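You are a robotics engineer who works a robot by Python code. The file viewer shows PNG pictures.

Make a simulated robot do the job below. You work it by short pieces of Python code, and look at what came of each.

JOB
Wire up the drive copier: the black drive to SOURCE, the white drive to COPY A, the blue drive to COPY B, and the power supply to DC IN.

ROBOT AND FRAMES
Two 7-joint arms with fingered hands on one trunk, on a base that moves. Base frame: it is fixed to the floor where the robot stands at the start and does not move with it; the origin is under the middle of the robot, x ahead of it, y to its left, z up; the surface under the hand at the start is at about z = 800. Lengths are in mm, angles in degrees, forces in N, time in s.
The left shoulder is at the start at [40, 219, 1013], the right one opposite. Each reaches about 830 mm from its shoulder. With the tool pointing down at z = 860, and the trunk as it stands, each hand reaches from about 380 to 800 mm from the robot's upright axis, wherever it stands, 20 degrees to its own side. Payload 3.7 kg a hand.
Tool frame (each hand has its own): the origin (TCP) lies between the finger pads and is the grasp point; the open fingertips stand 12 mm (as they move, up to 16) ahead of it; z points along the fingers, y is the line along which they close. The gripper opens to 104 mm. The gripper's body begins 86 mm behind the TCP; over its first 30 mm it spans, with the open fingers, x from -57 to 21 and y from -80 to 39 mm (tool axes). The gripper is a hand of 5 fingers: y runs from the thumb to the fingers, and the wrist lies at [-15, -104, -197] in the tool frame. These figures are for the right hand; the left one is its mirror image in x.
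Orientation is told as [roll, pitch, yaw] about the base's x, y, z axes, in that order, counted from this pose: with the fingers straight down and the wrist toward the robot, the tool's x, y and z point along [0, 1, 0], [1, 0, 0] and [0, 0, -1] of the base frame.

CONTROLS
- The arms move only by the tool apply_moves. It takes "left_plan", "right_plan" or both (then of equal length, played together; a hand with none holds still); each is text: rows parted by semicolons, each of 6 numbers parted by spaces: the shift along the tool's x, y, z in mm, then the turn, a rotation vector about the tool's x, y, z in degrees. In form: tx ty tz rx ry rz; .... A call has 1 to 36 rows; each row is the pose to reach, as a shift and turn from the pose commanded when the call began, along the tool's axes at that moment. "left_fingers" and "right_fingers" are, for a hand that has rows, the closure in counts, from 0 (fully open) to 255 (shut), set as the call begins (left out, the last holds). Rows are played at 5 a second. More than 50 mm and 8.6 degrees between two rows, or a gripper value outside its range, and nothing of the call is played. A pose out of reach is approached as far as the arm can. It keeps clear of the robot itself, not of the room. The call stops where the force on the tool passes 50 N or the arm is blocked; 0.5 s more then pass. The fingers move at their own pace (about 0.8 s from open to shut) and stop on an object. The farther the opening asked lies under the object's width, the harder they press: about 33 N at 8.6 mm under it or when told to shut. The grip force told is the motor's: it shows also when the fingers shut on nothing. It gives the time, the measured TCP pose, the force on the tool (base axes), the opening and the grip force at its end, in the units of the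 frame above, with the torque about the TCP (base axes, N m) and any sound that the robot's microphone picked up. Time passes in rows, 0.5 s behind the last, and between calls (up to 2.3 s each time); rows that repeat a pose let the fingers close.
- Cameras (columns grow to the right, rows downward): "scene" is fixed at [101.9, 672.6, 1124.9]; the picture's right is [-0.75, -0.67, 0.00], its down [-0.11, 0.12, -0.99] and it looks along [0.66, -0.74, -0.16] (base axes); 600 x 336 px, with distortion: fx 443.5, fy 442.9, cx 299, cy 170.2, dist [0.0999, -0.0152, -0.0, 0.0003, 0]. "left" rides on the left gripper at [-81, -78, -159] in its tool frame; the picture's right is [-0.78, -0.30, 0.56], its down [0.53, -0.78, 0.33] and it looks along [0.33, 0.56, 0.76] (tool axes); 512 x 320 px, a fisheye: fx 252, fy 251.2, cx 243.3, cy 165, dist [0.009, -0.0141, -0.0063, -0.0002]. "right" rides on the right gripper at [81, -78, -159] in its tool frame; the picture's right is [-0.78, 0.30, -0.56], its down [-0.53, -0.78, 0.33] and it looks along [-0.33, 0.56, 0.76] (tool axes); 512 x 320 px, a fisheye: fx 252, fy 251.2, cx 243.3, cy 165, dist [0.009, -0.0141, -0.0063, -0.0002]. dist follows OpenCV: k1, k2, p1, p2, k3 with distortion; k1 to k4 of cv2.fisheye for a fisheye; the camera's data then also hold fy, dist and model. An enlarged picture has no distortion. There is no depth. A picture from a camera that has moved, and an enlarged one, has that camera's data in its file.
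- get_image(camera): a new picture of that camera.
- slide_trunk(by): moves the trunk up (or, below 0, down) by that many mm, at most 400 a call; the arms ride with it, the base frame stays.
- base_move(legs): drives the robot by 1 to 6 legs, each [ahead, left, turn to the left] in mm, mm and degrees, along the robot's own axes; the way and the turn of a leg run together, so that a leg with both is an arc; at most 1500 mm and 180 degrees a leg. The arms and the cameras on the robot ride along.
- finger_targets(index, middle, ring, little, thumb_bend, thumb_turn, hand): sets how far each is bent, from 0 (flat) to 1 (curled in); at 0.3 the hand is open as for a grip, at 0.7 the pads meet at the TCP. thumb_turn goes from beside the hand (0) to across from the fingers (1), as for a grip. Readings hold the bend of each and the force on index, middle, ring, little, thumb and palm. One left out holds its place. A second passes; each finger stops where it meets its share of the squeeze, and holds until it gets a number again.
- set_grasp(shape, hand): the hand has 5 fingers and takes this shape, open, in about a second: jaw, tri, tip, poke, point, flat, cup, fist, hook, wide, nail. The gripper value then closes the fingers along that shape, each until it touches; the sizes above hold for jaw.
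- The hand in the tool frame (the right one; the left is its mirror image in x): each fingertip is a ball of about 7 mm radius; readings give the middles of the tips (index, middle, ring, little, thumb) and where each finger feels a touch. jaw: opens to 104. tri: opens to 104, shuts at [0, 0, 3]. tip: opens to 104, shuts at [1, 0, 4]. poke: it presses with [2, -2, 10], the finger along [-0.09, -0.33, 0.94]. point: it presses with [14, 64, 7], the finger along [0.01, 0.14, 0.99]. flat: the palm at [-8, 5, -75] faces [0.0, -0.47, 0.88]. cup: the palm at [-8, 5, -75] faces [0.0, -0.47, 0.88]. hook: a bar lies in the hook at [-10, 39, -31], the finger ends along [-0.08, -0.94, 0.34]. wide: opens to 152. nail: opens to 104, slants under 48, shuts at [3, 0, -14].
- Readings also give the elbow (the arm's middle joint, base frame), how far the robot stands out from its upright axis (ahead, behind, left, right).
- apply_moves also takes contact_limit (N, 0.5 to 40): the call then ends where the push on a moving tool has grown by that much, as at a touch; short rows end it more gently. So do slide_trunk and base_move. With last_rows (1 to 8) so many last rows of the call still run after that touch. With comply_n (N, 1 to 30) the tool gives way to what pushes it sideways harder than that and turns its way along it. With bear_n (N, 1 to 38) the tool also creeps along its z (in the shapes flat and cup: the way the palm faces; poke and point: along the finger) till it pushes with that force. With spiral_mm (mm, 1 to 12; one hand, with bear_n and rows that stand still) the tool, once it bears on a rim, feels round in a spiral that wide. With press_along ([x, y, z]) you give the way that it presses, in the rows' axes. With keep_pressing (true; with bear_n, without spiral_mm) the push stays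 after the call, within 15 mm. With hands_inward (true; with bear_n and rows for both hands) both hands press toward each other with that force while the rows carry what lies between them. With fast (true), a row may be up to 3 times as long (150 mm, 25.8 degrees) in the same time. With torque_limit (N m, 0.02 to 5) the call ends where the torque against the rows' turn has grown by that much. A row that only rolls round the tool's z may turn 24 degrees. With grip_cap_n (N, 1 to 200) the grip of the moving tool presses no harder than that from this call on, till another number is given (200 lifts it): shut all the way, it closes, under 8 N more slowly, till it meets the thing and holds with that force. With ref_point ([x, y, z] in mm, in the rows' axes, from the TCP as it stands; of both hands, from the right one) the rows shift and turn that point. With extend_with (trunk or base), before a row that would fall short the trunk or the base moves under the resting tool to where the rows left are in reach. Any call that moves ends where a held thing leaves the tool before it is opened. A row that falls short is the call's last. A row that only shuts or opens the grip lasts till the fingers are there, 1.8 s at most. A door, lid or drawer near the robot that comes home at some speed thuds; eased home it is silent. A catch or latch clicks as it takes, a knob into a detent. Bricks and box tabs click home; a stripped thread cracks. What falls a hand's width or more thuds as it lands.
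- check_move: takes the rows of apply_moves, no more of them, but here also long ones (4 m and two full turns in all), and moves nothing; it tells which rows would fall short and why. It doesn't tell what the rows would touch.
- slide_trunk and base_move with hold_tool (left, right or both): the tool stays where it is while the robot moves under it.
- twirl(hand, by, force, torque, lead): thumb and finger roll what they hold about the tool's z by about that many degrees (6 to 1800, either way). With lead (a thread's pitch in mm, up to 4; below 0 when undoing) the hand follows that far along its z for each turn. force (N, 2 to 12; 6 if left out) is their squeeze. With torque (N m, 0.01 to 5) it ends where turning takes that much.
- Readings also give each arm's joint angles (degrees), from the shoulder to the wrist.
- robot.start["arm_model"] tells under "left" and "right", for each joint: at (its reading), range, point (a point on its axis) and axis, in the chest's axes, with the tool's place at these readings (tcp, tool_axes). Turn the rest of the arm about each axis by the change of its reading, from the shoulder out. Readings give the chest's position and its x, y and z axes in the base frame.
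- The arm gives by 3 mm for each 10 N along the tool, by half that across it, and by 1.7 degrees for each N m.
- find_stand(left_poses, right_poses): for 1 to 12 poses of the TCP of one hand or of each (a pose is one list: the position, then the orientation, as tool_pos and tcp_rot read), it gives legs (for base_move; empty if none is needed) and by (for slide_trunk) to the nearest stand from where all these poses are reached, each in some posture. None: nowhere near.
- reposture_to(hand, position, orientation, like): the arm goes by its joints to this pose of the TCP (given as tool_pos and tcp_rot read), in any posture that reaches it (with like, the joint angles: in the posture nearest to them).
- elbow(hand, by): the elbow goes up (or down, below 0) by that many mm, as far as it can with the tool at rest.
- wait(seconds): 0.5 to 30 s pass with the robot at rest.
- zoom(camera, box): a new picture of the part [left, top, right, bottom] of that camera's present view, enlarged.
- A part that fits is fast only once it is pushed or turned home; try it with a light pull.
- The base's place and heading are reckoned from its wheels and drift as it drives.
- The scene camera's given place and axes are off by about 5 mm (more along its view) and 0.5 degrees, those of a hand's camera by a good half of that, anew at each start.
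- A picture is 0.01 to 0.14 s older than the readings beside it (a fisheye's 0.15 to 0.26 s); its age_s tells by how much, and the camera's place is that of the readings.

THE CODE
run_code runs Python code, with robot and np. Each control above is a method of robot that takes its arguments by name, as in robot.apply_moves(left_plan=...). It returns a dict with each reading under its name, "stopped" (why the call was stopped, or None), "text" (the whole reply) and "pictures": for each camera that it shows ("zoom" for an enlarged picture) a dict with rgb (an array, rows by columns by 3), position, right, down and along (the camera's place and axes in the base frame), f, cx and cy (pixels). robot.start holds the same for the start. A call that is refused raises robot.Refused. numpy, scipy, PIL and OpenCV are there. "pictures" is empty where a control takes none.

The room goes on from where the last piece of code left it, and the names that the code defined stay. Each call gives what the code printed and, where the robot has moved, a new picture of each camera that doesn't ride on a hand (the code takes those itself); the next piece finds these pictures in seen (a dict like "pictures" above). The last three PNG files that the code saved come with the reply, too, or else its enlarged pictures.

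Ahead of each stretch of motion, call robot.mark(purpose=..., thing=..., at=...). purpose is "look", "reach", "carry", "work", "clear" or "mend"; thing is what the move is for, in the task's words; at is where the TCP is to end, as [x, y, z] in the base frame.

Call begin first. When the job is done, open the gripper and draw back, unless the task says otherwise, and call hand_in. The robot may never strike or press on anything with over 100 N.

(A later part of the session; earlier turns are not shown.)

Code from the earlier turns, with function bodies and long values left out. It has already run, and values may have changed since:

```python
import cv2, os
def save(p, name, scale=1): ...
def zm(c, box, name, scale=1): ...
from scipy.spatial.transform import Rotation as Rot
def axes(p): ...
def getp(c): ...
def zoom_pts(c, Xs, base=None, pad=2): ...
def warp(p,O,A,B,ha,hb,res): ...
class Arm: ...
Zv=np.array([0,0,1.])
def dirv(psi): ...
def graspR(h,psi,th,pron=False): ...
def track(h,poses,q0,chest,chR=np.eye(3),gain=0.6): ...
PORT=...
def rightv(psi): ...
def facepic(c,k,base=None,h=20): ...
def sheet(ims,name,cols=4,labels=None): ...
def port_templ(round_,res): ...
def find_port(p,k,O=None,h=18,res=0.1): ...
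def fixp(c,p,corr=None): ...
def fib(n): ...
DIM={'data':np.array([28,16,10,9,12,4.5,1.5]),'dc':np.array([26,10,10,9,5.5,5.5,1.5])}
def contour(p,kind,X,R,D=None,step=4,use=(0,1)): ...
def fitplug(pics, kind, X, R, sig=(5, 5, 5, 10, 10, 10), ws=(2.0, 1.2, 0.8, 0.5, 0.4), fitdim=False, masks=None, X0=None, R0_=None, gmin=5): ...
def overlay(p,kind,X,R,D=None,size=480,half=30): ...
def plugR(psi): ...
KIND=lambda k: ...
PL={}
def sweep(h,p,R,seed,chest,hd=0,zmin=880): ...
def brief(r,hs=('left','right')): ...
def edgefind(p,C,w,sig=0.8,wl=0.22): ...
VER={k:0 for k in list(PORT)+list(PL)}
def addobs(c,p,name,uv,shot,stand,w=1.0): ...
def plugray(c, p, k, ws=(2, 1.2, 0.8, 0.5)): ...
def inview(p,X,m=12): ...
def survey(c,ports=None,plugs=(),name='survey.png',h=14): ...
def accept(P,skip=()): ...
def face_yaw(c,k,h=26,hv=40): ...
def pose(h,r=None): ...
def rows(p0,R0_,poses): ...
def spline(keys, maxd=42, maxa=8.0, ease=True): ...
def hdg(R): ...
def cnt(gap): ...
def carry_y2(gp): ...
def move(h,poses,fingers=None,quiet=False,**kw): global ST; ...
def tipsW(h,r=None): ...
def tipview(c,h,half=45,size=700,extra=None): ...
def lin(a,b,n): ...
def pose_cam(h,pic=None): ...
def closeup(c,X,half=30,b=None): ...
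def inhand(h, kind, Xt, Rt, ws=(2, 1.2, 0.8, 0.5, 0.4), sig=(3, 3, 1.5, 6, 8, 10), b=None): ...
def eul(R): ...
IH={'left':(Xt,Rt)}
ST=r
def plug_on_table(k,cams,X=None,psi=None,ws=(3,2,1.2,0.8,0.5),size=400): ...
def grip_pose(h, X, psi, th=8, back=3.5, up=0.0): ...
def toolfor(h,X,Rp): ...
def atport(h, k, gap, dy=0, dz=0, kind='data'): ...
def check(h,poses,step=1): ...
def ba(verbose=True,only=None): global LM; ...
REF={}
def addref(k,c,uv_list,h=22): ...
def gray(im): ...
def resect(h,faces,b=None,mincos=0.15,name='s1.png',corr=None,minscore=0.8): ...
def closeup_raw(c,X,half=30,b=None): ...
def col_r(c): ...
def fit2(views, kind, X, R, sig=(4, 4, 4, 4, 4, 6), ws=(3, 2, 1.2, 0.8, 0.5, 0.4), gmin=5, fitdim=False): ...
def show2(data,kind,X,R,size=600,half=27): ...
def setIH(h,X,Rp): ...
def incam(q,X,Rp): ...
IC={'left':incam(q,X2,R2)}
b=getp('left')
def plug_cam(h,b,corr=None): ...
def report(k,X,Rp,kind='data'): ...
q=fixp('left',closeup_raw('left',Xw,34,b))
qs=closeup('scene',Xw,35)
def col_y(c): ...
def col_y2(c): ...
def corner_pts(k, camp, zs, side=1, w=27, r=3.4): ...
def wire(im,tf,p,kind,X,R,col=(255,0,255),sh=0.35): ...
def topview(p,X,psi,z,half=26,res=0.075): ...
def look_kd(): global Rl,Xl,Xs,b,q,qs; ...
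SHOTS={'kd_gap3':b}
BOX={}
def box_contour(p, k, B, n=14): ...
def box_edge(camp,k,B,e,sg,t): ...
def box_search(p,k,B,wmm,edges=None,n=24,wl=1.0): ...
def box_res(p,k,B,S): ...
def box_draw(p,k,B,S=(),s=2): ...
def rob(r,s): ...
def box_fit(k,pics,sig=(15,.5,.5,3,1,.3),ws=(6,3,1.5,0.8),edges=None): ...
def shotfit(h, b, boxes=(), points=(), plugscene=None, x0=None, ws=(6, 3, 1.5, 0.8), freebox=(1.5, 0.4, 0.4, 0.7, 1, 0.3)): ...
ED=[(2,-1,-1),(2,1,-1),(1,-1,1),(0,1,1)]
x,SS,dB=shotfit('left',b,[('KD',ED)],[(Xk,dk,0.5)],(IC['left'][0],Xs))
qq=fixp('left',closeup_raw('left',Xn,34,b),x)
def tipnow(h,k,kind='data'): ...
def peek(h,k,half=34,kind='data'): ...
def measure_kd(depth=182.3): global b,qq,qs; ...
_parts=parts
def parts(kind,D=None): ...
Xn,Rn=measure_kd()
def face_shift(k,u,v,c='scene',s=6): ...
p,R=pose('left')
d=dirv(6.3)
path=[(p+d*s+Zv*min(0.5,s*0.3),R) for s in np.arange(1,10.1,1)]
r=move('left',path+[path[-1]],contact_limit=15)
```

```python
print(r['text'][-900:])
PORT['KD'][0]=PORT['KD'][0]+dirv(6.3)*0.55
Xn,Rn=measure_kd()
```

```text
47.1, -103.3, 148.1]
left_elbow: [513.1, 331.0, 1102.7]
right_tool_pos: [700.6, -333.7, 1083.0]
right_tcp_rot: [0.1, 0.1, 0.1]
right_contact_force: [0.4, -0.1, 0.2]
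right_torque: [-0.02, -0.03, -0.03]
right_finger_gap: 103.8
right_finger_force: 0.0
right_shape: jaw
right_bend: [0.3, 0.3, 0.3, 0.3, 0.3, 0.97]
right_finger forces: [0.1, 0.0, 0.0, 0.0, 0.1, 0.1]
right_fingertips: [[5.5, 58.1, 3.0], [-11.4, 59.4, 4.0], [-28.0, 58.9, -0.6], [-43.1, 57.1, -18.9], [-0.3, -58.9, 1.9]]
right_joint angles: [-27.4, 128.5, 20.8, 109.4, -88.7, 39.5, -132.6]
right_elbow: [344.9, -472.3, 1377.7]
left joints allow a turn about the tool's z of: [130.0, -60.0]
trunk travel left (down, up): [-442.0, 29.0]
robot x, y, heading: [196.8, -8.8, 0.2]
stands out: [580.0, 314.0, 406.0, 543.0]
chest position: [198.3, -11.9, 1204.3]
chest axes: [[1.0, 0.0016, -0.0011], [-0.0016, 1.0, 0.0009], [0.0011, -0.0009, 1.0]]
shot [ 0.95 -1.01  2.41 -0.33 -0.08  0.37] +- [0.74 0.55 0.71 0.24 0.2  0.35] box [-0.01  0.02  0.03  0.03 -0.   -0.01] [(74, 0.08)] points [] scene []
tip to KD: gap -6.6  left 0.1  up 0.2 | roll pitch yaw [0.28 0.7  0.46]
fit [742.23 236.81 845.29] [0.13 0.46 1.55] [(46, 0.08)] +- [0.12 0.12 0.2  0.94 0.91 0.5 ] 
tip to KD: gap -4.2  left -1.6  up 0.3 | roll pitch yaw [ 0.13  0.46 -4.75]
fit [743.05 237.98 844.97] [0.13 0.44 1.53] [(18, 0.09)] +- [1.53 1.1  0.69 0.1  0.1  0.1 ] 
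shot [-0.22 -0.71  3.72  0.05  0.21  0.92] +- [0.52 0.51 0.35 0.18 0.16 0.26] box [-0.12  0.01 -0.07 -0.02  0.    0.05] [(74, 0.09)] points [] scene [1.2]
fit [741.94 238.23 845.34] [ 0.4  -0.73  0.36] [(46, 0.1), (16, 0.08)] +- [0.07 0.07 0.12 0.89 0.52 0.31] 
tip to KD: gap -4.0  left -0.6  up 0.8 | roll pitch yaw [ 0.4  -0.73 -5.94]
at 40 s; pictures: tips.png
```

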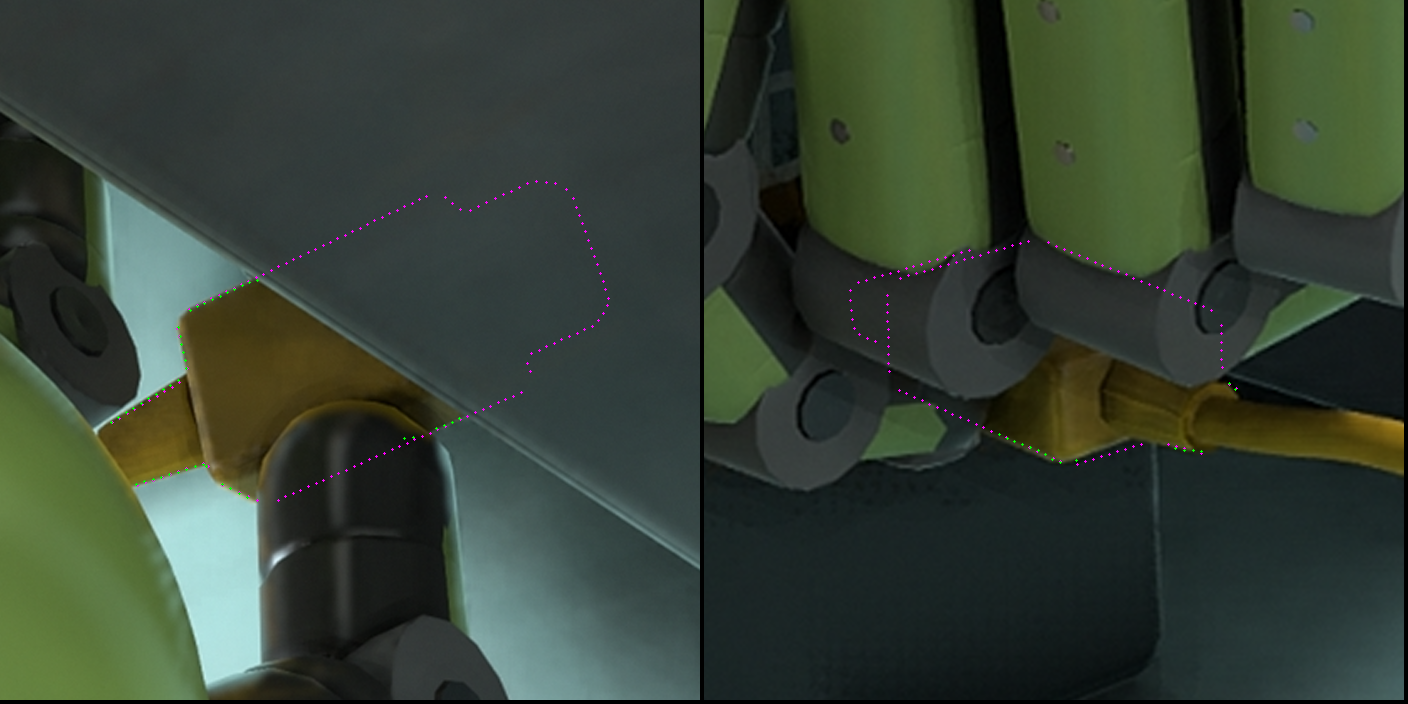

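```python
def about(pose_,C,rv):
    Q=Rot.from_rotvec(np.radians(rv)).as_matrix(); return C+Q@(pose_[0]-C),Q@pose_[1]
robot.mark(purpose='work',thing='yellow data cable plug into the black drive',at=[748,236,833])
p,R=pose('left'); C=PORT['KD'][0]
path=[about((p,R),C,[0,0,a]) for a in (1,2.2,3.4,4.5,5,5,5)]
r=move('left',path,contact_limit=10)
print('drive print shift (right, up)',face_shift('KD',-13,104),face_shift('KD',0,96))
Xn,Rn=measure_kd()
```

```text
t 41.6 stopped: None | chest [198.5, -12.2, 1204.3] robot [196.8, -8.8, 0.2]
  left [744.7, 234.5, 833.7] [-8.4, -1.4, 99.3] F [-7.9, -1.0, 0.9] Tq [-0.01, -0.1, -0.02] gap 9.7 grip 14.9 
    q [69.6, 23.7, -90.0, 70.3, 48.3, -105.2, 150.1] elbow [514.4, 320.6, 1101.1] tips [-4.5, 11.5, -13.5] [-2.6, -15.0, -15.0] ff [14.2, 0.1, 0.0, 0.1, 14.3, 0.1]
  > left_mean force: [-8.31, -0.79, 0.78]
  > left_touch: [[-3.1, 6.8, -11.0], -, -, -, [-2.9, -10.5, -12.7]]
  > right_mean force: [0.2, -0.45, 0.25]
  > left joints allow a turn about the tool's z of: [140.0, -50.0]
  > heard: snap
  err [1.78 0.35 0.5 ] [-0.13  0.18 -0.29]
drive print shift (right, up) (np.float64(-0.45), np.float64(0.45), 0.98) (np.float64(-0.3), np.float64(0.45), 0.97)
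shot [ 0.77 -1.94  2.13 -0.15  0.01  0.43] +- [0.74 0.63 0.71 0.24 0.22 0.35] box [-0.06  0.04  0.05  0.02 -0.   -0.01] [(75, 0.12)] points [] scene []
tip to KD: gap -7.3  left -1.7  up 1.5 | roll pitch yaw [ 0.32  0.51 -0.07]
fit [745.53 235.11 846.52] [-0.09  0.61  5.01] [(31, 0.03)] +- [0.13 0.17 0.2  0.91 0.88 0.57] 
tip to KD: gap -7.4  left -2.3  up 1.4 | roll pitch yaw [-0.09  0.61 -1.29]
fit [745.89 235.97 845.67] [-0.09  0.61  5.01] [(23, 0.07)] +- [1.46 1.19 0.68 0.1  0.1  0.1 ] 
shot [ 0.04 -1.59  2.93  0.1   0.21  0.7 ] +- [0.54 0.55 0.37 0.19 0.17 0.31] box [-0.12  0.03 -0.02 -0.01 -0.    0.03] [(75, 0.1)] points [] scene [0.9]
fit [745.05 236.09 845.92] [-0.11 -0.11  4.32] [(31, 0.04), (14, 0.09)] +- [0.07 0.12 0.15 0.88 0.65 0.44] 
tip to KD: gap -7.0  left -1.5  up 1.1 | roll pitch yaw [-0.11 -0.11 -1.98]
at 42 s; pictures: scene, tips.png
```

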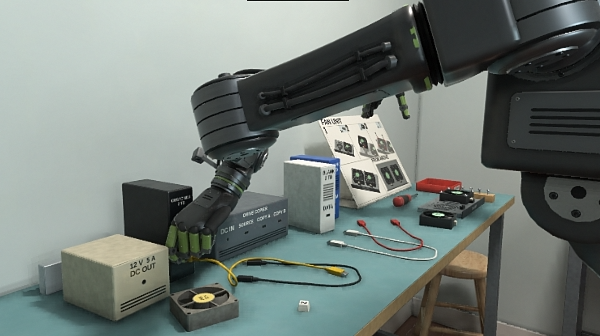

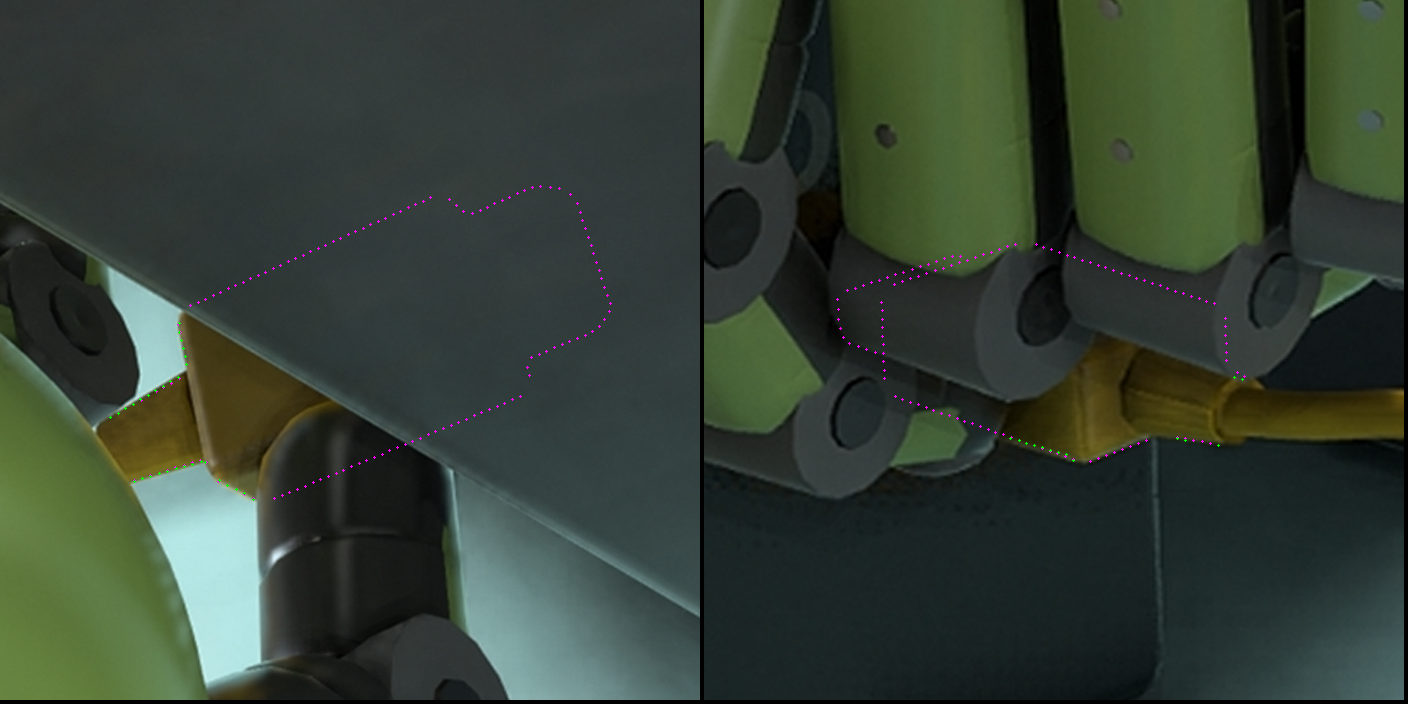

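```python
p,R=pose('left'); d=dirv(6.3)
r=move('left',[(p+d*s,R) for s in (0.8,1.6,2.4,2.4,2.4)],contact_limit=6)
print('drive print shift (right, up)',face_shift('KD',-13,104),face_shift('KD',0,96))
X1=Xn.copy(); qs=closeup('scene',Xn,35)
Xs,_,data=fit2([(qs,(0,2),col_y2,1,None)],'data',Xn,Rn,sig=(2,2,2,.1,.1,.1),ws=(2,1,0.7,0.5)); print('plug moved in the scene view (right, down)',(axes(qs)@(Xs-X1))[:2])
sheet(show2(data,'data',Xs,Rn,size=700,half=40),'tips.png',1)
```

```text
t 42.9 stopped: None | chest [198.3, -12.1, 1204.3] robot [196.8, -8.8, 0.2]
  left [746.3, 235.4, 833.5] [-8.4, -1.4, 99.3] F [-9.1, -1.7, 1.1] Tq [0.01, -0.14, -0.05] gap 9.7 grip 14.8 
    q [69.6, 23.6, -90.0, 69.9, 48.2, -105.0, 149.9] elbow [514.2, 320.9, 1101.6] tips [-4.5, 11.5, -13.5] [-2.9, -15.1, -15.3] ff [14.2, 0.0, 0.1, 0.1, 14.0, 0.0]
  > left_mean force: [-8.58, -0.78, 1.42]
  > left_touch: [[-3.5, 6.3, -10.8], -, -, -, [-1.7, -9.8, -12.5]]
  > right_mean force: [-0.09, -0.05, -0.41]
  > left joints allow a turn about the tool's z of: [140.0, -50.0]
  err [-0.79  0.64 -0.2 ] [0. 0. 0.]
drive print shift (right, up) (np.float64(-0.45), np.float64(0.45), 0.98) (np.float64(-0.45), np.float64(0.45), 0.97)
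fit [745.56 236.48 846.18] [-0.1  -0.11  4.32] [(14, 0.13)] +- [1.73 1.44 0.86 0.1  0.1  0.1 ] 
plug moved in the scene view (right, down) [-0.63 -0.27]
at 43 s; pictures: scene, tips.png
```

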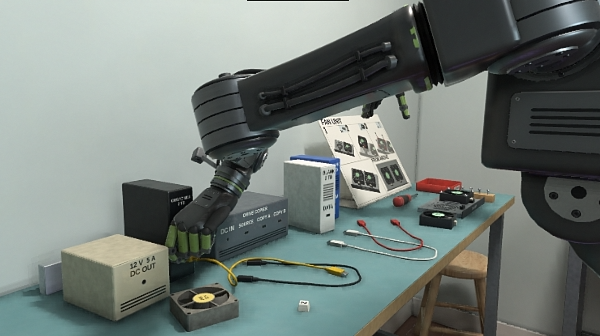

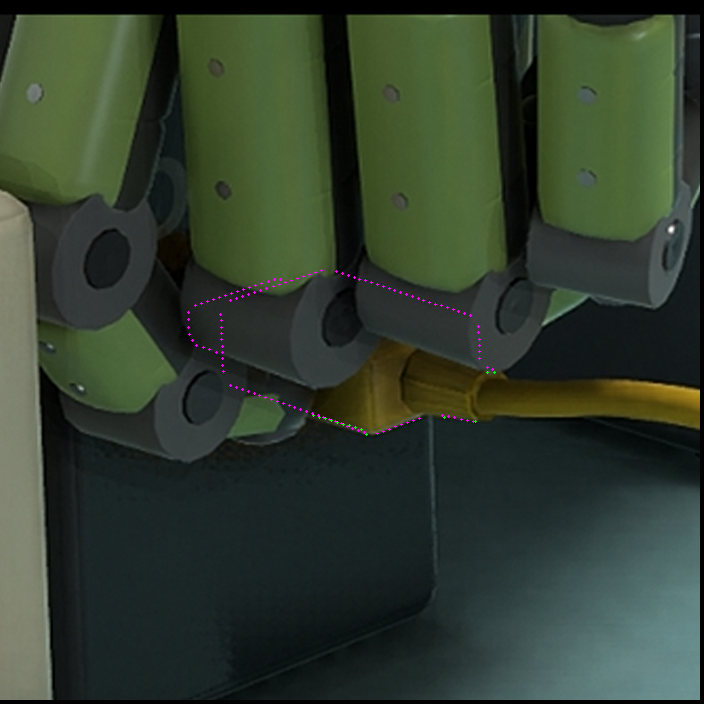

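```python
p,R=pose('left')
r=move('left',[(p+d*s,R) for s in (0.8,1.6,2.4,3.2,4,4,4)],contact_limit=4)
print('drive print shift (right, up)',face_shift('KD',-13,104),face_shift('KD',0,96))
X1=Xs.copy(); qs=closeup('scene',Xn,35)
Xs,_,data=fit2([(qs,(0,2),col_y2,1,None)],'data',Xs+d,Rn,sig=(2,2,2,.1,.1,.1),ws=(2,1,0.7,0.5)); print('plug moved in the scene view (right, down)',(axes(qs)@(Xs-X1))[:2])
sheet(show2(data,'data',Xs,Rn,size=700,half=40),'tips.png',1)
```

```text
t 44.3 stopped: stopped in row 5 (left hand): the force on the tool changed by as much as was asked; the commanded pose now lies on the row's line, as far along as the tool got | chest [199.3, -10.8, 1203.9] robot [196.9, -8.8, 0.2]
  left [746.6, 235.6, 832.4] [-8.5, -1.5, 99.4] F [-4.4, 0.3, -0.2] Tq [0.01, -0.07, -0.05] gap 9.7 grip 14.9 
    q [69.5, 23.7, -89.9, 70.0, 48.0, -105.0, 149.9] elbow [519.1, 321.9, 1100.6] tips [-4.5, 11.5, -13.5] [-2.9, -15.1, -15.3] ff [14.5, 0.0, 0.0, 0.0, 14.1, 0.0]
  > left_touch: [[-1.9, 7.5, -10.6], -, -, -, [-2.4, -9.6, -12.7]]
  > left joints allow a turn about the tool's z of: [140.0, -50.0]
  > stopped in row 5 (left hand): the force on the tool changed by as much as was asked; the commanded pose now lies on the row's line, as far along as the tool got
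  err [-3.68 -0.24 -1.1 ] [ 0.11 -0.08  0.1 ]
drive print shift (right, up) (np.float64(-1.95), np.float64(0.9), 0.98) (np.float64(-1.8), np.float64(0.9), 0.97)
fit [747.02 237.29 845.76] [-0.1  -0.11  4.32] [(15, 0.09)] +- [1.48 1.17 0.71 0.1  0.1  0.1 ] 
plug moved in the scene view (right, down) [-1.63  0.34]
at 44 s; pictures: scene, tips.png
```

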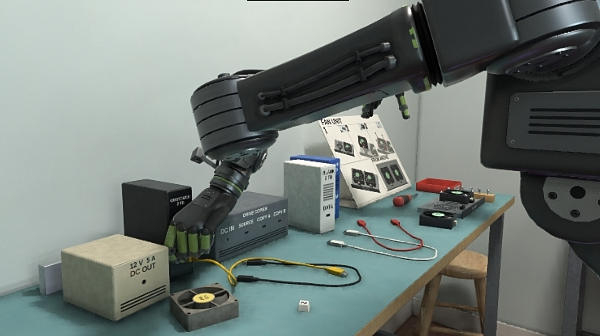

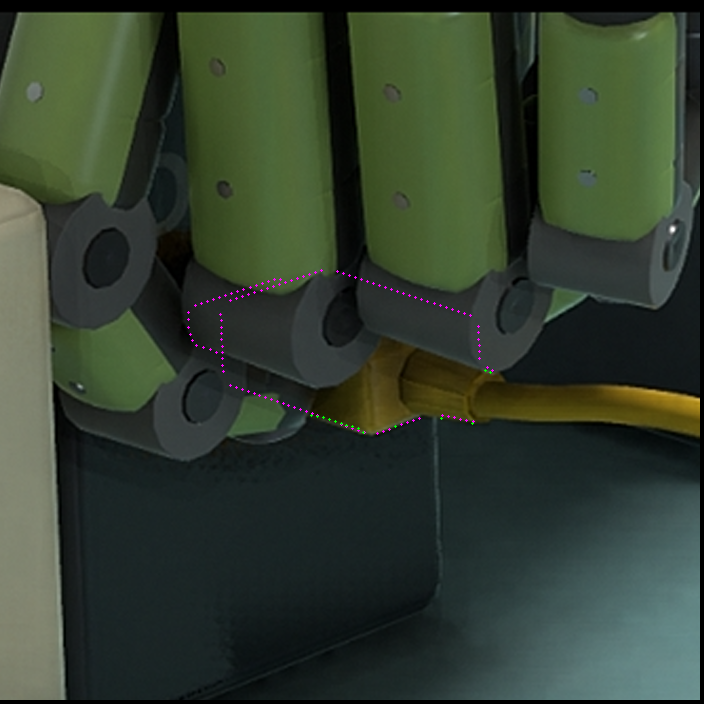

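```python
o,ims=plug_on_table('y1',('scene',),ws=(1.5,1,0.7)); print(PL['y1'][0],hdg(PL['y1'][1]))
psi1=hdg(PL['y1'][1])%360
p,R=pose('left'); g=grip_pose('left',PL['y1'][0],psi1,up=22)
still=[(p-d*0.7,R),(p-d*1.4,R),(p-d*1.5,R),(p-d*1.5,R)]
keys=[still[-1],(p-d*14+Zv*28,R),(np.array([690,213,905.]),graspR('left',352,8)),(np.array([640,135,915.]),graspR('left',298,8)),(np.array([595,60,885.]),graspR('left',225,8)),g]
pathC=spline(keys); print(len(pathC)); check('left',pathC)
robot.mark(purpose='clear',thing='yellow data cable plug in the black drive',at=[730,234,862])
r=move('left',still,cnt(27))
```

```text
y1 scene [573.05  31.83 804.6 ] hdg -174.8 (88, 0.17080176319690227)
[573.01  32.06 804.62] -174.85511142537396
26
left hand would fall short: row 25 (row 25: joint 6, 7 at its end (1 is at the shoulder); short by 7.0 mm and 204.0 degrees; another posture of the arm reaches the last pose; with extend_with the robot looks for a place from which the rows are in reach)
left fingertips at the last pose, as now bent (base frame): [[577.0, 20.0, 829.0], [594.0, 35.0, 873.0], [612.0, 39.0, 878.0], [624.0, 41.0, 881.0], [576.0, 47.0, 831.0]]
t 46.7 stopped: None | chest [198.7, -10.3, 1203.4] robot [196.8, -8.8, 0.2]
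  left [746.6, 235.0, 833.8] [-8.4, -1.5, 99.4] F [-0.1, 0.0, -0.6] Tq [0.0, 0.01, -0.02] gap 26.9 grip 0.0 
    q [69.5, 23.7, -89.8, 70.2, 48.0, -105.2, 150.0] elbow [512.5, 321.7, 1099.1] tips [-2.4, 20.6, -13.4] [-3.6, -22.3, -14.2] ff [0.0, 0.0, 0.0, 0.0, 0.1, 0.0]
  > left joints allow a turn about the tool's z of: [140.0, -50.0]
  err [ 1.49 -0.44  1.4 ] [-0.02  0.1   0.  ]
at 47 s; pictures: scene, 418_zoom.png
```

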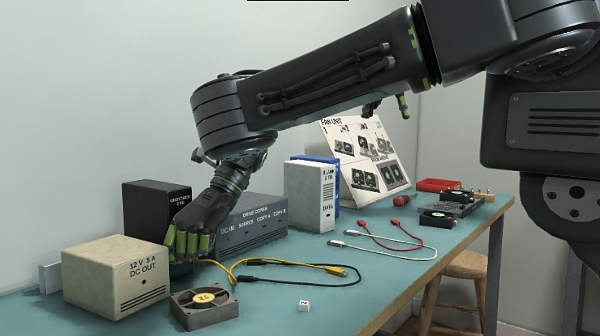

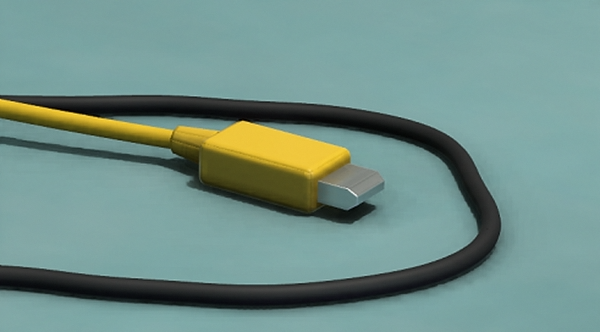

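```python
def rows(p0,R0_,poses):
    out=[]; prev=np.zeros(3)
    for p,R in poses:
        v=np.degrees(Rot.from_matrix(R0_.T@R).as_rotvec()); n=np.linalg.norm(v)
        if n>90:
            alt=v*(n-360)/n
            if np.linalg.norm(alt-prev)<np.linalg.norm(v-prev): v=alt
        prev=v; out.append(' '.join('%.2f'%x for x in np.r_[R0_.T@(p-p0),v]))
    return '; '.join(out)
def ok(h,poses):
    p0,R0c=pose(h); t=robot.check_move(**{h+'_plan':rows(p0,R0c,poses)})['text']; print(t.split('\n')[0]); return t.startswith('every row')
keys[0]=pose('left'); keys[1]=(keys[0][0]-d*12+Zv*28,keys[0][1]); pathC=spline(keys)
if ok('left',pathC):
    robot.mark(purpose='reach',thing='other yellow data cable plug, for SOURCE',at=[577,32,793])
    r=move('left',pathC)
    b=getp('left'); save(b,'l1.png',2)
    zm('scene',[150,225,250,285],'zs.png',1.8)
    o,ims=plug_on_table('y1',('left','scene')); sheet(ims,'tips.png',2); print(pose_cam('left',b)[0])
```

```text
every row is in reach
t 52.3 stopped: None | chest [198.3, -11.7, 1208.4] robot [196.8, -8.8, 0.2]
  left [576.1, 32.7, 814.2] [-7.8, 0.0, -84.8] F [-0.5, 1.7, -0.5] Tq [0.0, -0.01, 0.01] gap 26.9 grip 0.0 
    q [79.8, 34.5, -115.0, 99.1, 105.9, -30.0, -34.5] elbow [501.7, 376.5, 1152.2] tips [-2.4, 20.6, -13.4] [-3.6, -22.3, -14.2] ff [0.0, 0.1, 0.1, 0.0, 0.0, 0.1]
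  > left joints allow a turn about the tool's z of: [150.0, 0.0]
  err [-0.36  0.33 -0.78] [ 0.02 -0.2   0.06]
zs.png 5.55 times; it has an f, cx and cy of its own (332, 600, 3) {'position': array([ 101.9,  672.6, 1124.9]), 'right': array([-0.75, -0.67,  0.  ]), 'down': array([-0.11,  0.12, -0.99]), 'along': array([ 0.66, -0.74, -0.16]), 'f': 2461.4, 'cx': 843.5, 'cy': -301.1, 'age_s': 0.033}
y1 left [576.4   29.98 804.6 ] hdg -177.3 (92, 0.10335415647544961)
y1 scene [573.06  31.7  804.6 ] hdg -175.4 (86, 0.13112242041049477)
[577.64  32.41 815.98]
at 52 s; pictures: scene, l1.png, zs.png, tips.png
```

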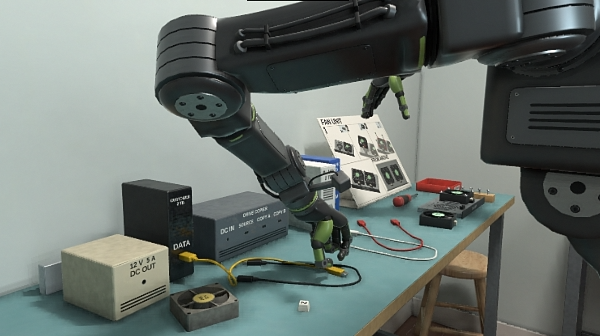

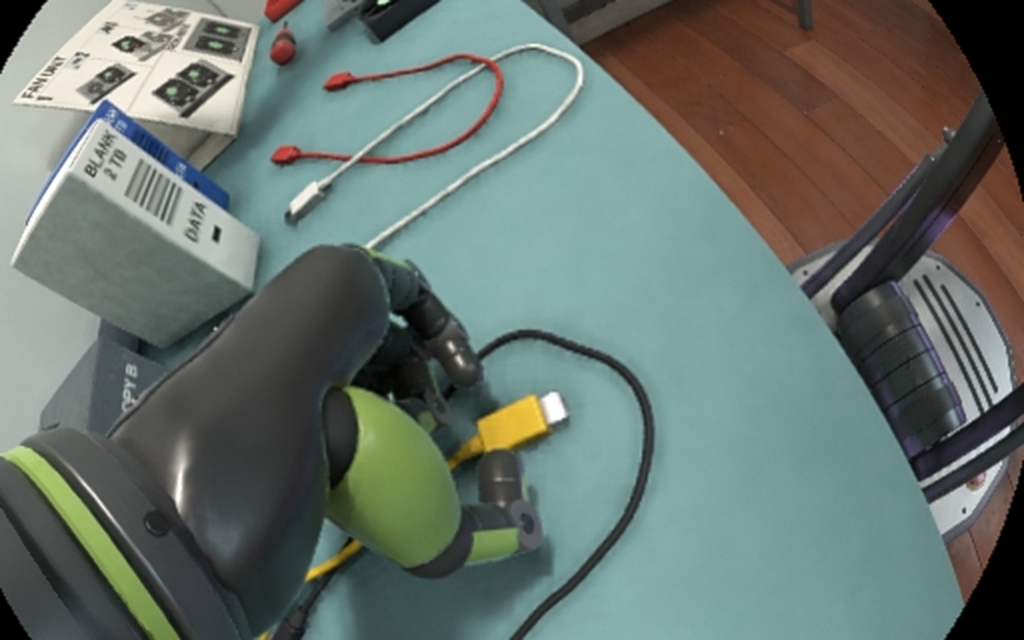

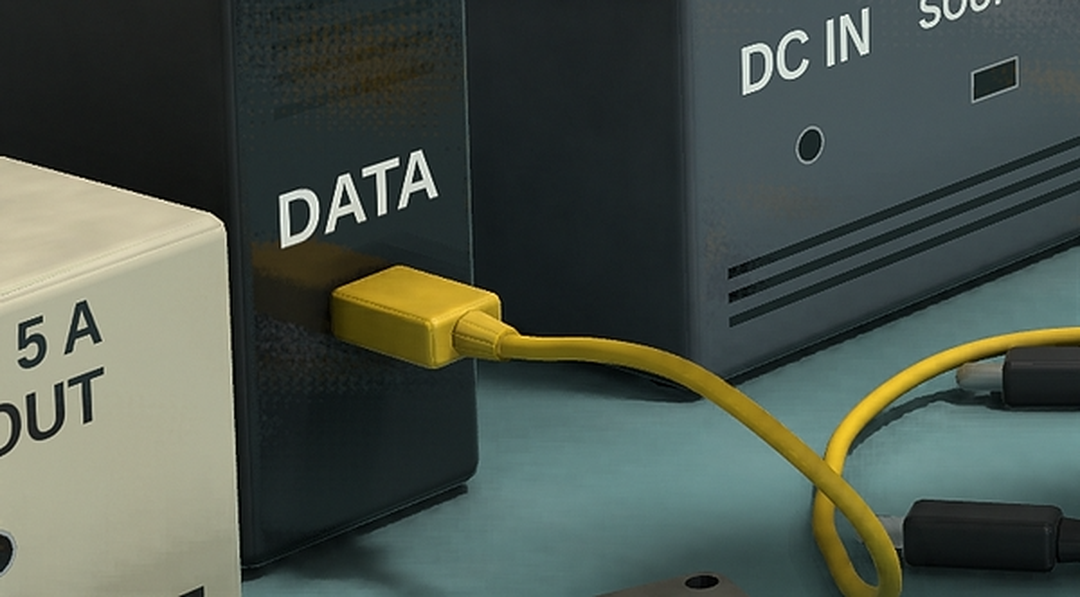

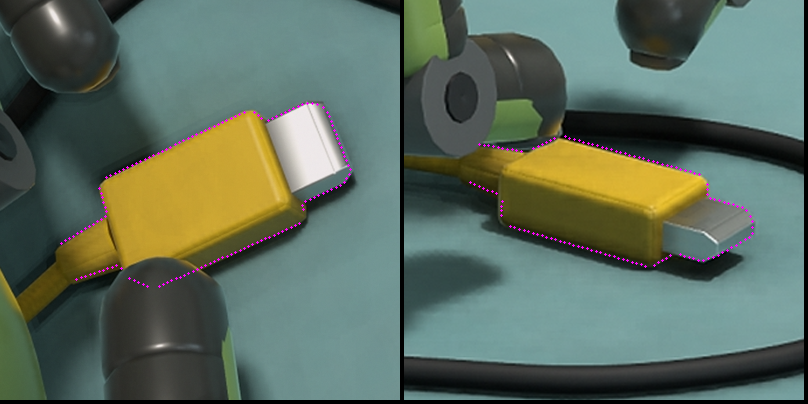

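```python
PORT['KD'][0]=PORT['KD'][0]+dirv(6.3)*1.8
for k in('KD','y1','y2'): VER[k]+=1
XT0=np.array([-5.0,-1.0,-11.6])
def nominalIH(h):
    IH[h]=(XT0*[1 if h=='left' else -1,1,1],graspR(h,0,8).T)
nominalIH('left')
p,R=pose('left'); gp=(np.array([577.7,31.8,792.6]),graspR('left',184.8,8))
def carry_y1(start):
    keys=[start,(start[0]+[3,2,35],start[1])]+[toolfor('left',X,plugR(185+a)) for X,a in (([585,50,900],20),([595,85,935],70),([605,100,925],125),([635,70,875],170))]+[atport('left','SRC',85,dz=2)]
    return spline(keys)
pb=carry_y1(gp); print(len(pb))
seq=[gp]+pb+[atport('left','SRC',40),atport('left','SRC',-12)]
ok('left',seq)
o=track('left',seq,ST['left_joint angles'],np.array(ST['chest position']))
for (p_,R_),x in list(zip(seq,o))[::2]+[(seq[-1],o[-1])]: print(np.round(p_),np.round(x[0]),'%.1f m=%.0f'%(x[1],x[3]),np.round(x[4]))
```

```text
26
every row is in reach
[578.  32. 793.] [ 52.  36. -81.  95.  86. -51. -35.] 0.0 m=49 [ 452.  378. 1048.]
[583.  37. 852.] [ 50.  38. -68. 103.  82. -62. -27.] 0.0 m=41 [ 442.  387. 1045.]
[588.  49. 885.] [ 50.  43. -66. 112.  73. -60.  -5.] 0.0 m=32 [ 431.  410. 1058.]
[592.  63. 907.] [ 51.  47. -65. 120.  62. -60.  17.] 0.0 m=24 [ 421.  428. 1070.]
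[594.  74. 918.] [ 52.  49. -67. 126.  51. -64.  39.] 0.0 m=18 [ 416.  436. 1078.]
[596.  85. 922.] [ 54.  49. -70. 130.  40. -71.  60.] 0.0 m=14 [ 419.  437. 1085.]
[599.  94. 923.] [ 58.  48. -76. 132.  33. -80.  80.] 0.0 m=12 [ 433.  430. 1093.]
[603. 101. 921.] [ 64.  44. -84. 132.  31. -91.  99.] 0.0 m=12 [ 456.  414. 1106.]
[605. 104. 918.] [  72.   38.  -93.  130.   34. -100.  118.] 0.0 m=14 [ 485.  389. 1126.]
[603. 103. 912.] [  79.   31. -101.  126.   42. -106.  139.] 0.0 m=9 [ 513.  355. 1149.]
[600.  95. 902.] [  82.   23. -105.  119.   53. -109.  157.] 0.0 m=6 [ 533.  315. 1163.]
[607.  83. 886.] [  82.   16. -107.  109.   62. -110.  170.] 0.0 m=2 [ 543.  278. 1161.]
[641.  68. 855.] [  75.   10. -101.   89.   62. -112.  172.] 0.3 m=0 [ 541.  244. 1122.]
[671.  60. 835.] [  72.    5.  -99.   74.   61. -110.  171.] 0.0 m=1 [ 538.  215. 1107.]
[767.  70. 833.] [  68.   -5.  -86.   41.   44. -104.  146.] 0.0 m=11 [ 529.  158. 1095.]
[767.  70. 833.] [  68.   -5.  -86.   41.   44. -104.  146.] 0.0 m=11 [ 529.  158. 1095.]
at 52 s; pictures: scene
```

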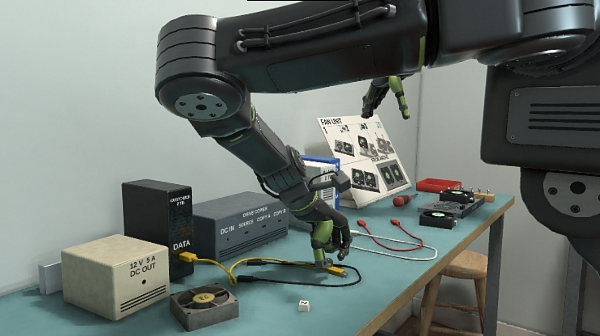

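```python
def descend(h,gp,fast_to=5.0,limit=2.5):
    p,R=pose(h); top=(gp[0]+Zv*fast_to,gp[1]); n=max(2,int(np.linalg.norm(p-top[0])/6))
    s=np.linspace(0,1,n+1)[1:]
    path=[(np.r_[p[:2]+(top[0][:2]-p[:2])*min(1,t*1.6),p[2]+(top[0][2]-p[2])*t],x[1]) for t,x in zip(s,lin((p,R),top,np.minimum(1,s*1.6)))]
    path+=[(gp[0]+Zv*z,gp[1]) for z in np.arange(fast_to-1.2,-4.1,-1.0)]
    return move(h,path,contact_limit=limit)
r=descend('left',gp)
if r['stopped'] and abs(pose('left')[0][2]-792.6)<2.5:
    r=move('left',[pose('left')]*5,255,grip_cap_n=20)
pc,Rc=pose_cam('left')
def look_inhand(h,kind,col,X=None,Rp=None,depth=None,sig=(3,3,3,2,2,6),ws=(3,2,1.2,0.8,0.5,0.4)):
    global b,q
    b=getp(h); SHOTS[f'{h}{len(SHOTS)}']=b
    if X is None: X,Rp=plug_cam(h,b)
    q=closeup(h,X,32,b); X,Rp,data=fit2([(q,(0,1,2),col,1,None)],kind,X,Rp,sig=sig,ws=ws)
    c,Rc=incam(q,X,Rp); pc,Rt=pose_cam(h,b); print('in camera',c,'range %.1f'%np.linalg.norm(c),'| in tool',Rt.T@(X-pc),'| turn to tool',eul((Rt@graspR(h,0,8).T).T@Rp))
    if depth: c=c*depth/np.linalg.norm(c)
    IC[h]=(c,Rc); return show2(data,kind,X,Rp)
ims=look_inhand('left','data',col_y,pc+Rc@XT0,Rc@graspR('left',0,8).T)
sheet(ims+[tipview('scene','left',half=32,size=600)],'tips.png',2)
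```

```text
t 54.7 stopped: stopped in row 8 (left hand): the force on the tool changed by as much as was asked; the commanded pose now lies on the row's line, as far along as the tool got | chest [198.3, -11.7, 1208.4] robot [196.8, -8.8, 0.2]
  left [578.9, 29.8, 793.2] [-8.0, 0.1, -85.1] F [-0.1, 0.2, 0.2] Tq [0.01, 0.02, 0.02] gap 26.8 grip 0.1 
    q [76.3, 33.2, -113.8, 95.4, 106.5, -30.2, -37.8] elbow [502.5, 366.1, 1137.9] tips [-2.4, 20.6, -13.4] [-2.1, -22.1, -15.2] ff [0.1, 0.0, 0.2, 0.0, 0.2, 0.1]
  > left joints allow a turn about the tool's z of: [150.0, 0.0]
  > stopped in row 8 (left hand): the force on the tool changed by as much as was asked; the commanded pose now lies on the row's line, as far along as the tool got
  err [ 1.2 -2.   3.8] [0.1  0.01 0.1 ]
t 56.5 stopped: None | chest [198.3, -11.6, 1208.4] robot [196.8, -8.8, 0.2]
  left [577.3, 31.5, 793.6] [-8.0, 0.1, -85.1] F [0.8, 1.1, 1.1] Tq [-0.02, -0.03, 0.03] gap 10.3 grip 20.1 
    q [76.3, 33.3, -113.8, 95.6, 106.4, -30.2, -37.8] elbow [504.5, 367.4, 1138.6] tips [-6.0, 11.7, -12.9] [-1.8, -14.9, -15.6] ff [17.8, 0.1, 0.1, 0.0, 18.3, 0.1]
  > left_mean force: [0.0, 0.17, 0.48]
  > left_touch: [[-2.8, 7.1, -8.5], -, -, -, [0.1, -8.8, -11.2]]
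  > right_mean force: [0.06, -0.03, 0.04]
  > left joints allow a turn about the tool's z of: [150.0, 0.0]
  err [-1.6  1.7  0.4] [0. 0. 0.]
fit [573.61  33.42 808.29] [  -2.01   -0.95 -179.42] [(102, 0.07)] +- [0.11 0.16 0.33 1.31 0.76 0.35] 
in camera [  3.92  31.34 178.92] range 181.7 | in tool [ -6.25  -1.34 -12.36] | turn to tool [-1.91 -0.97 -4.46]
at 57 s; pictures: scene, tips.png
```

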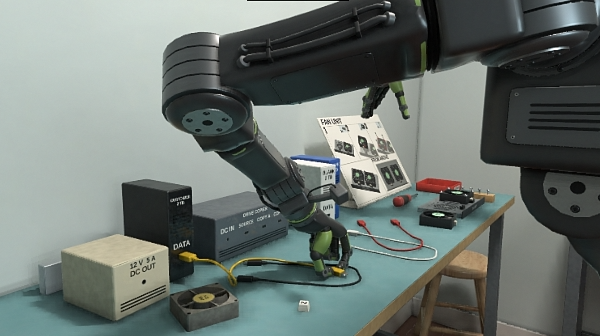

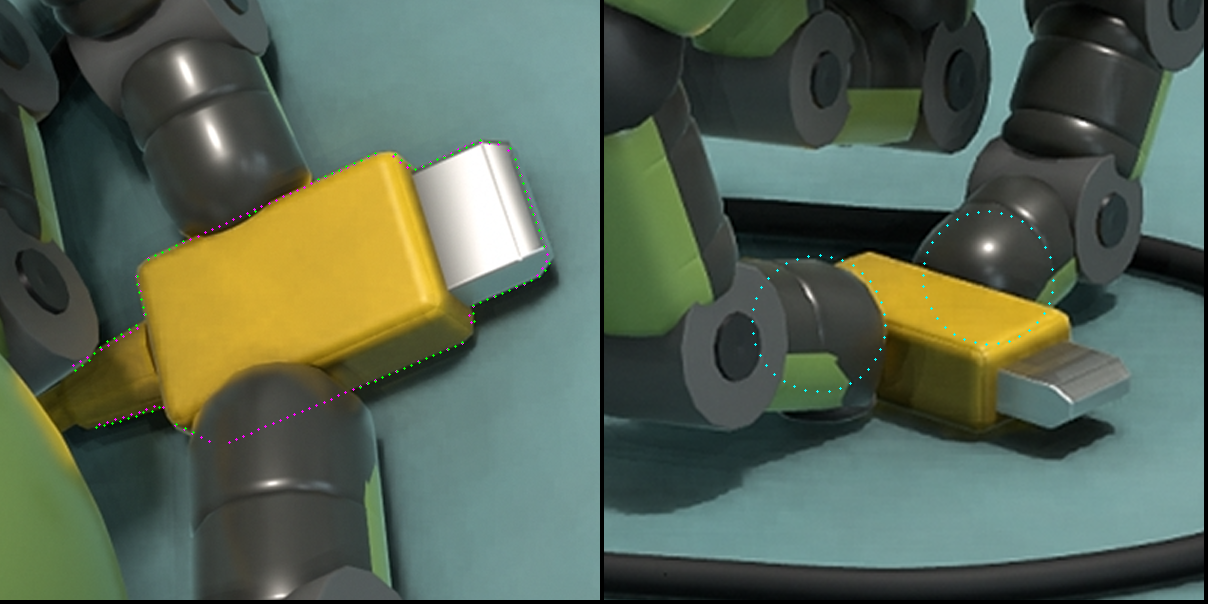

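```python
BOX['SRC']=np.array([130,86,143,41,43.5,3.3])
pics=[fixp('scene',robot.zoom(camera='scene',box=bx)['pictures']['zoom']) for bx in([190,185,290,241],[190,215,290,271])]
SS=box_fit('SRC',pics,sig=(10,5,5,3,1,.2),ws=(4,3,1.5,0.8),edges=[(2,-1,-1),(1,1,1),(0,-1,1)])
sheet([box_draw(p,'SRC',BOX['SRC'],S,1.5) for p,S in zip(pics,SS)],'box.png',2)
pc,Rc=pose_cam('left',b); Xw,Rw=plug_cam('left',b); IH['left']=(Rc.T@(Xw-pc),graspR('left',0,8).T@plugR(-3))
start=pose('left')
keys=[start,(start[0]+[3,2,35],start[1])]+[toolfor('left',X,plugR(182+a)) for X,a in (([585,50,900],20),([595,85,935],70),([605,100,925],122),([635,70,878],162))]+[toolfor('left',PORT['SRC'][0]-dirv(6.25)*108+Zv*2,plugR(-3))]
pb=spline(keys); print(len(pb))
if ok('left',pb+[atport('left','SRC',40),atport('left','SRC',-12)]):
    robot.mark(purpose='carry',thing='yellow data cable plug, to SOURCE',at=[765,69,833])
    r=move('left',pb)
    ims=look_inhand('left','data',col_y); save(b,'l1.png',2)
    sheet(ims+[overlay(closeup('scene',plug_cam('left',b)[0],35),'data',*plug_cam('left',b),size=600,half=35)],'tips.png',2)
```

```text
SRC box [139.36  86.   146.5   41.03  43.5    3.29]
25
every row is in reach
t 62.2 stopped: None | chest [199.1, -11.1, 1208.8] robot [196.8, -8.8, 0.2]
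  left [670.9, 58.8, 832.3] [-8.2, 0.1, 89.9] F [-0.2, 0.2, 0.0] Tq [-0.02, -0.01, -0.03] gap 9.1 grip 20.0 
    q [69.7, 6.6, -96.7, 78.3, 54.9, -111.5, 166.1] elbow [533.5, 226.5, 1097.6] tips [-3.2, 10.7, -13.4] [-4.1, -15.1, -15.2] ff [17.6, 0.1, 0.0, 0.1, 18.2, 0.0]
  > left_touch: [[-4.0, 6.3, -10.6], -, -, -, [-3.4, -10.5, -11.8]]
  > left joints allow a turn about the tool's z of: [360.0, -10.0]
  err [ 1.65 -1.62 -1.42] [-0.1 -0.2 -0.1]
fit [675.26  58.83 849.39] [-3.36 -0.54  2.06] [(116, 0.08)] +- [0.11 0.16 0.32 1.3  0.69 0.39] 
in camera [  4.56  30.63 177.89] range 180.6 | in tool [ -7.48  -1.56 -13.02] | turn to tool [-3.37 -0.48  2.  ]
at 62 s; pictures: scene, box.png, l1.png, tips.png
```

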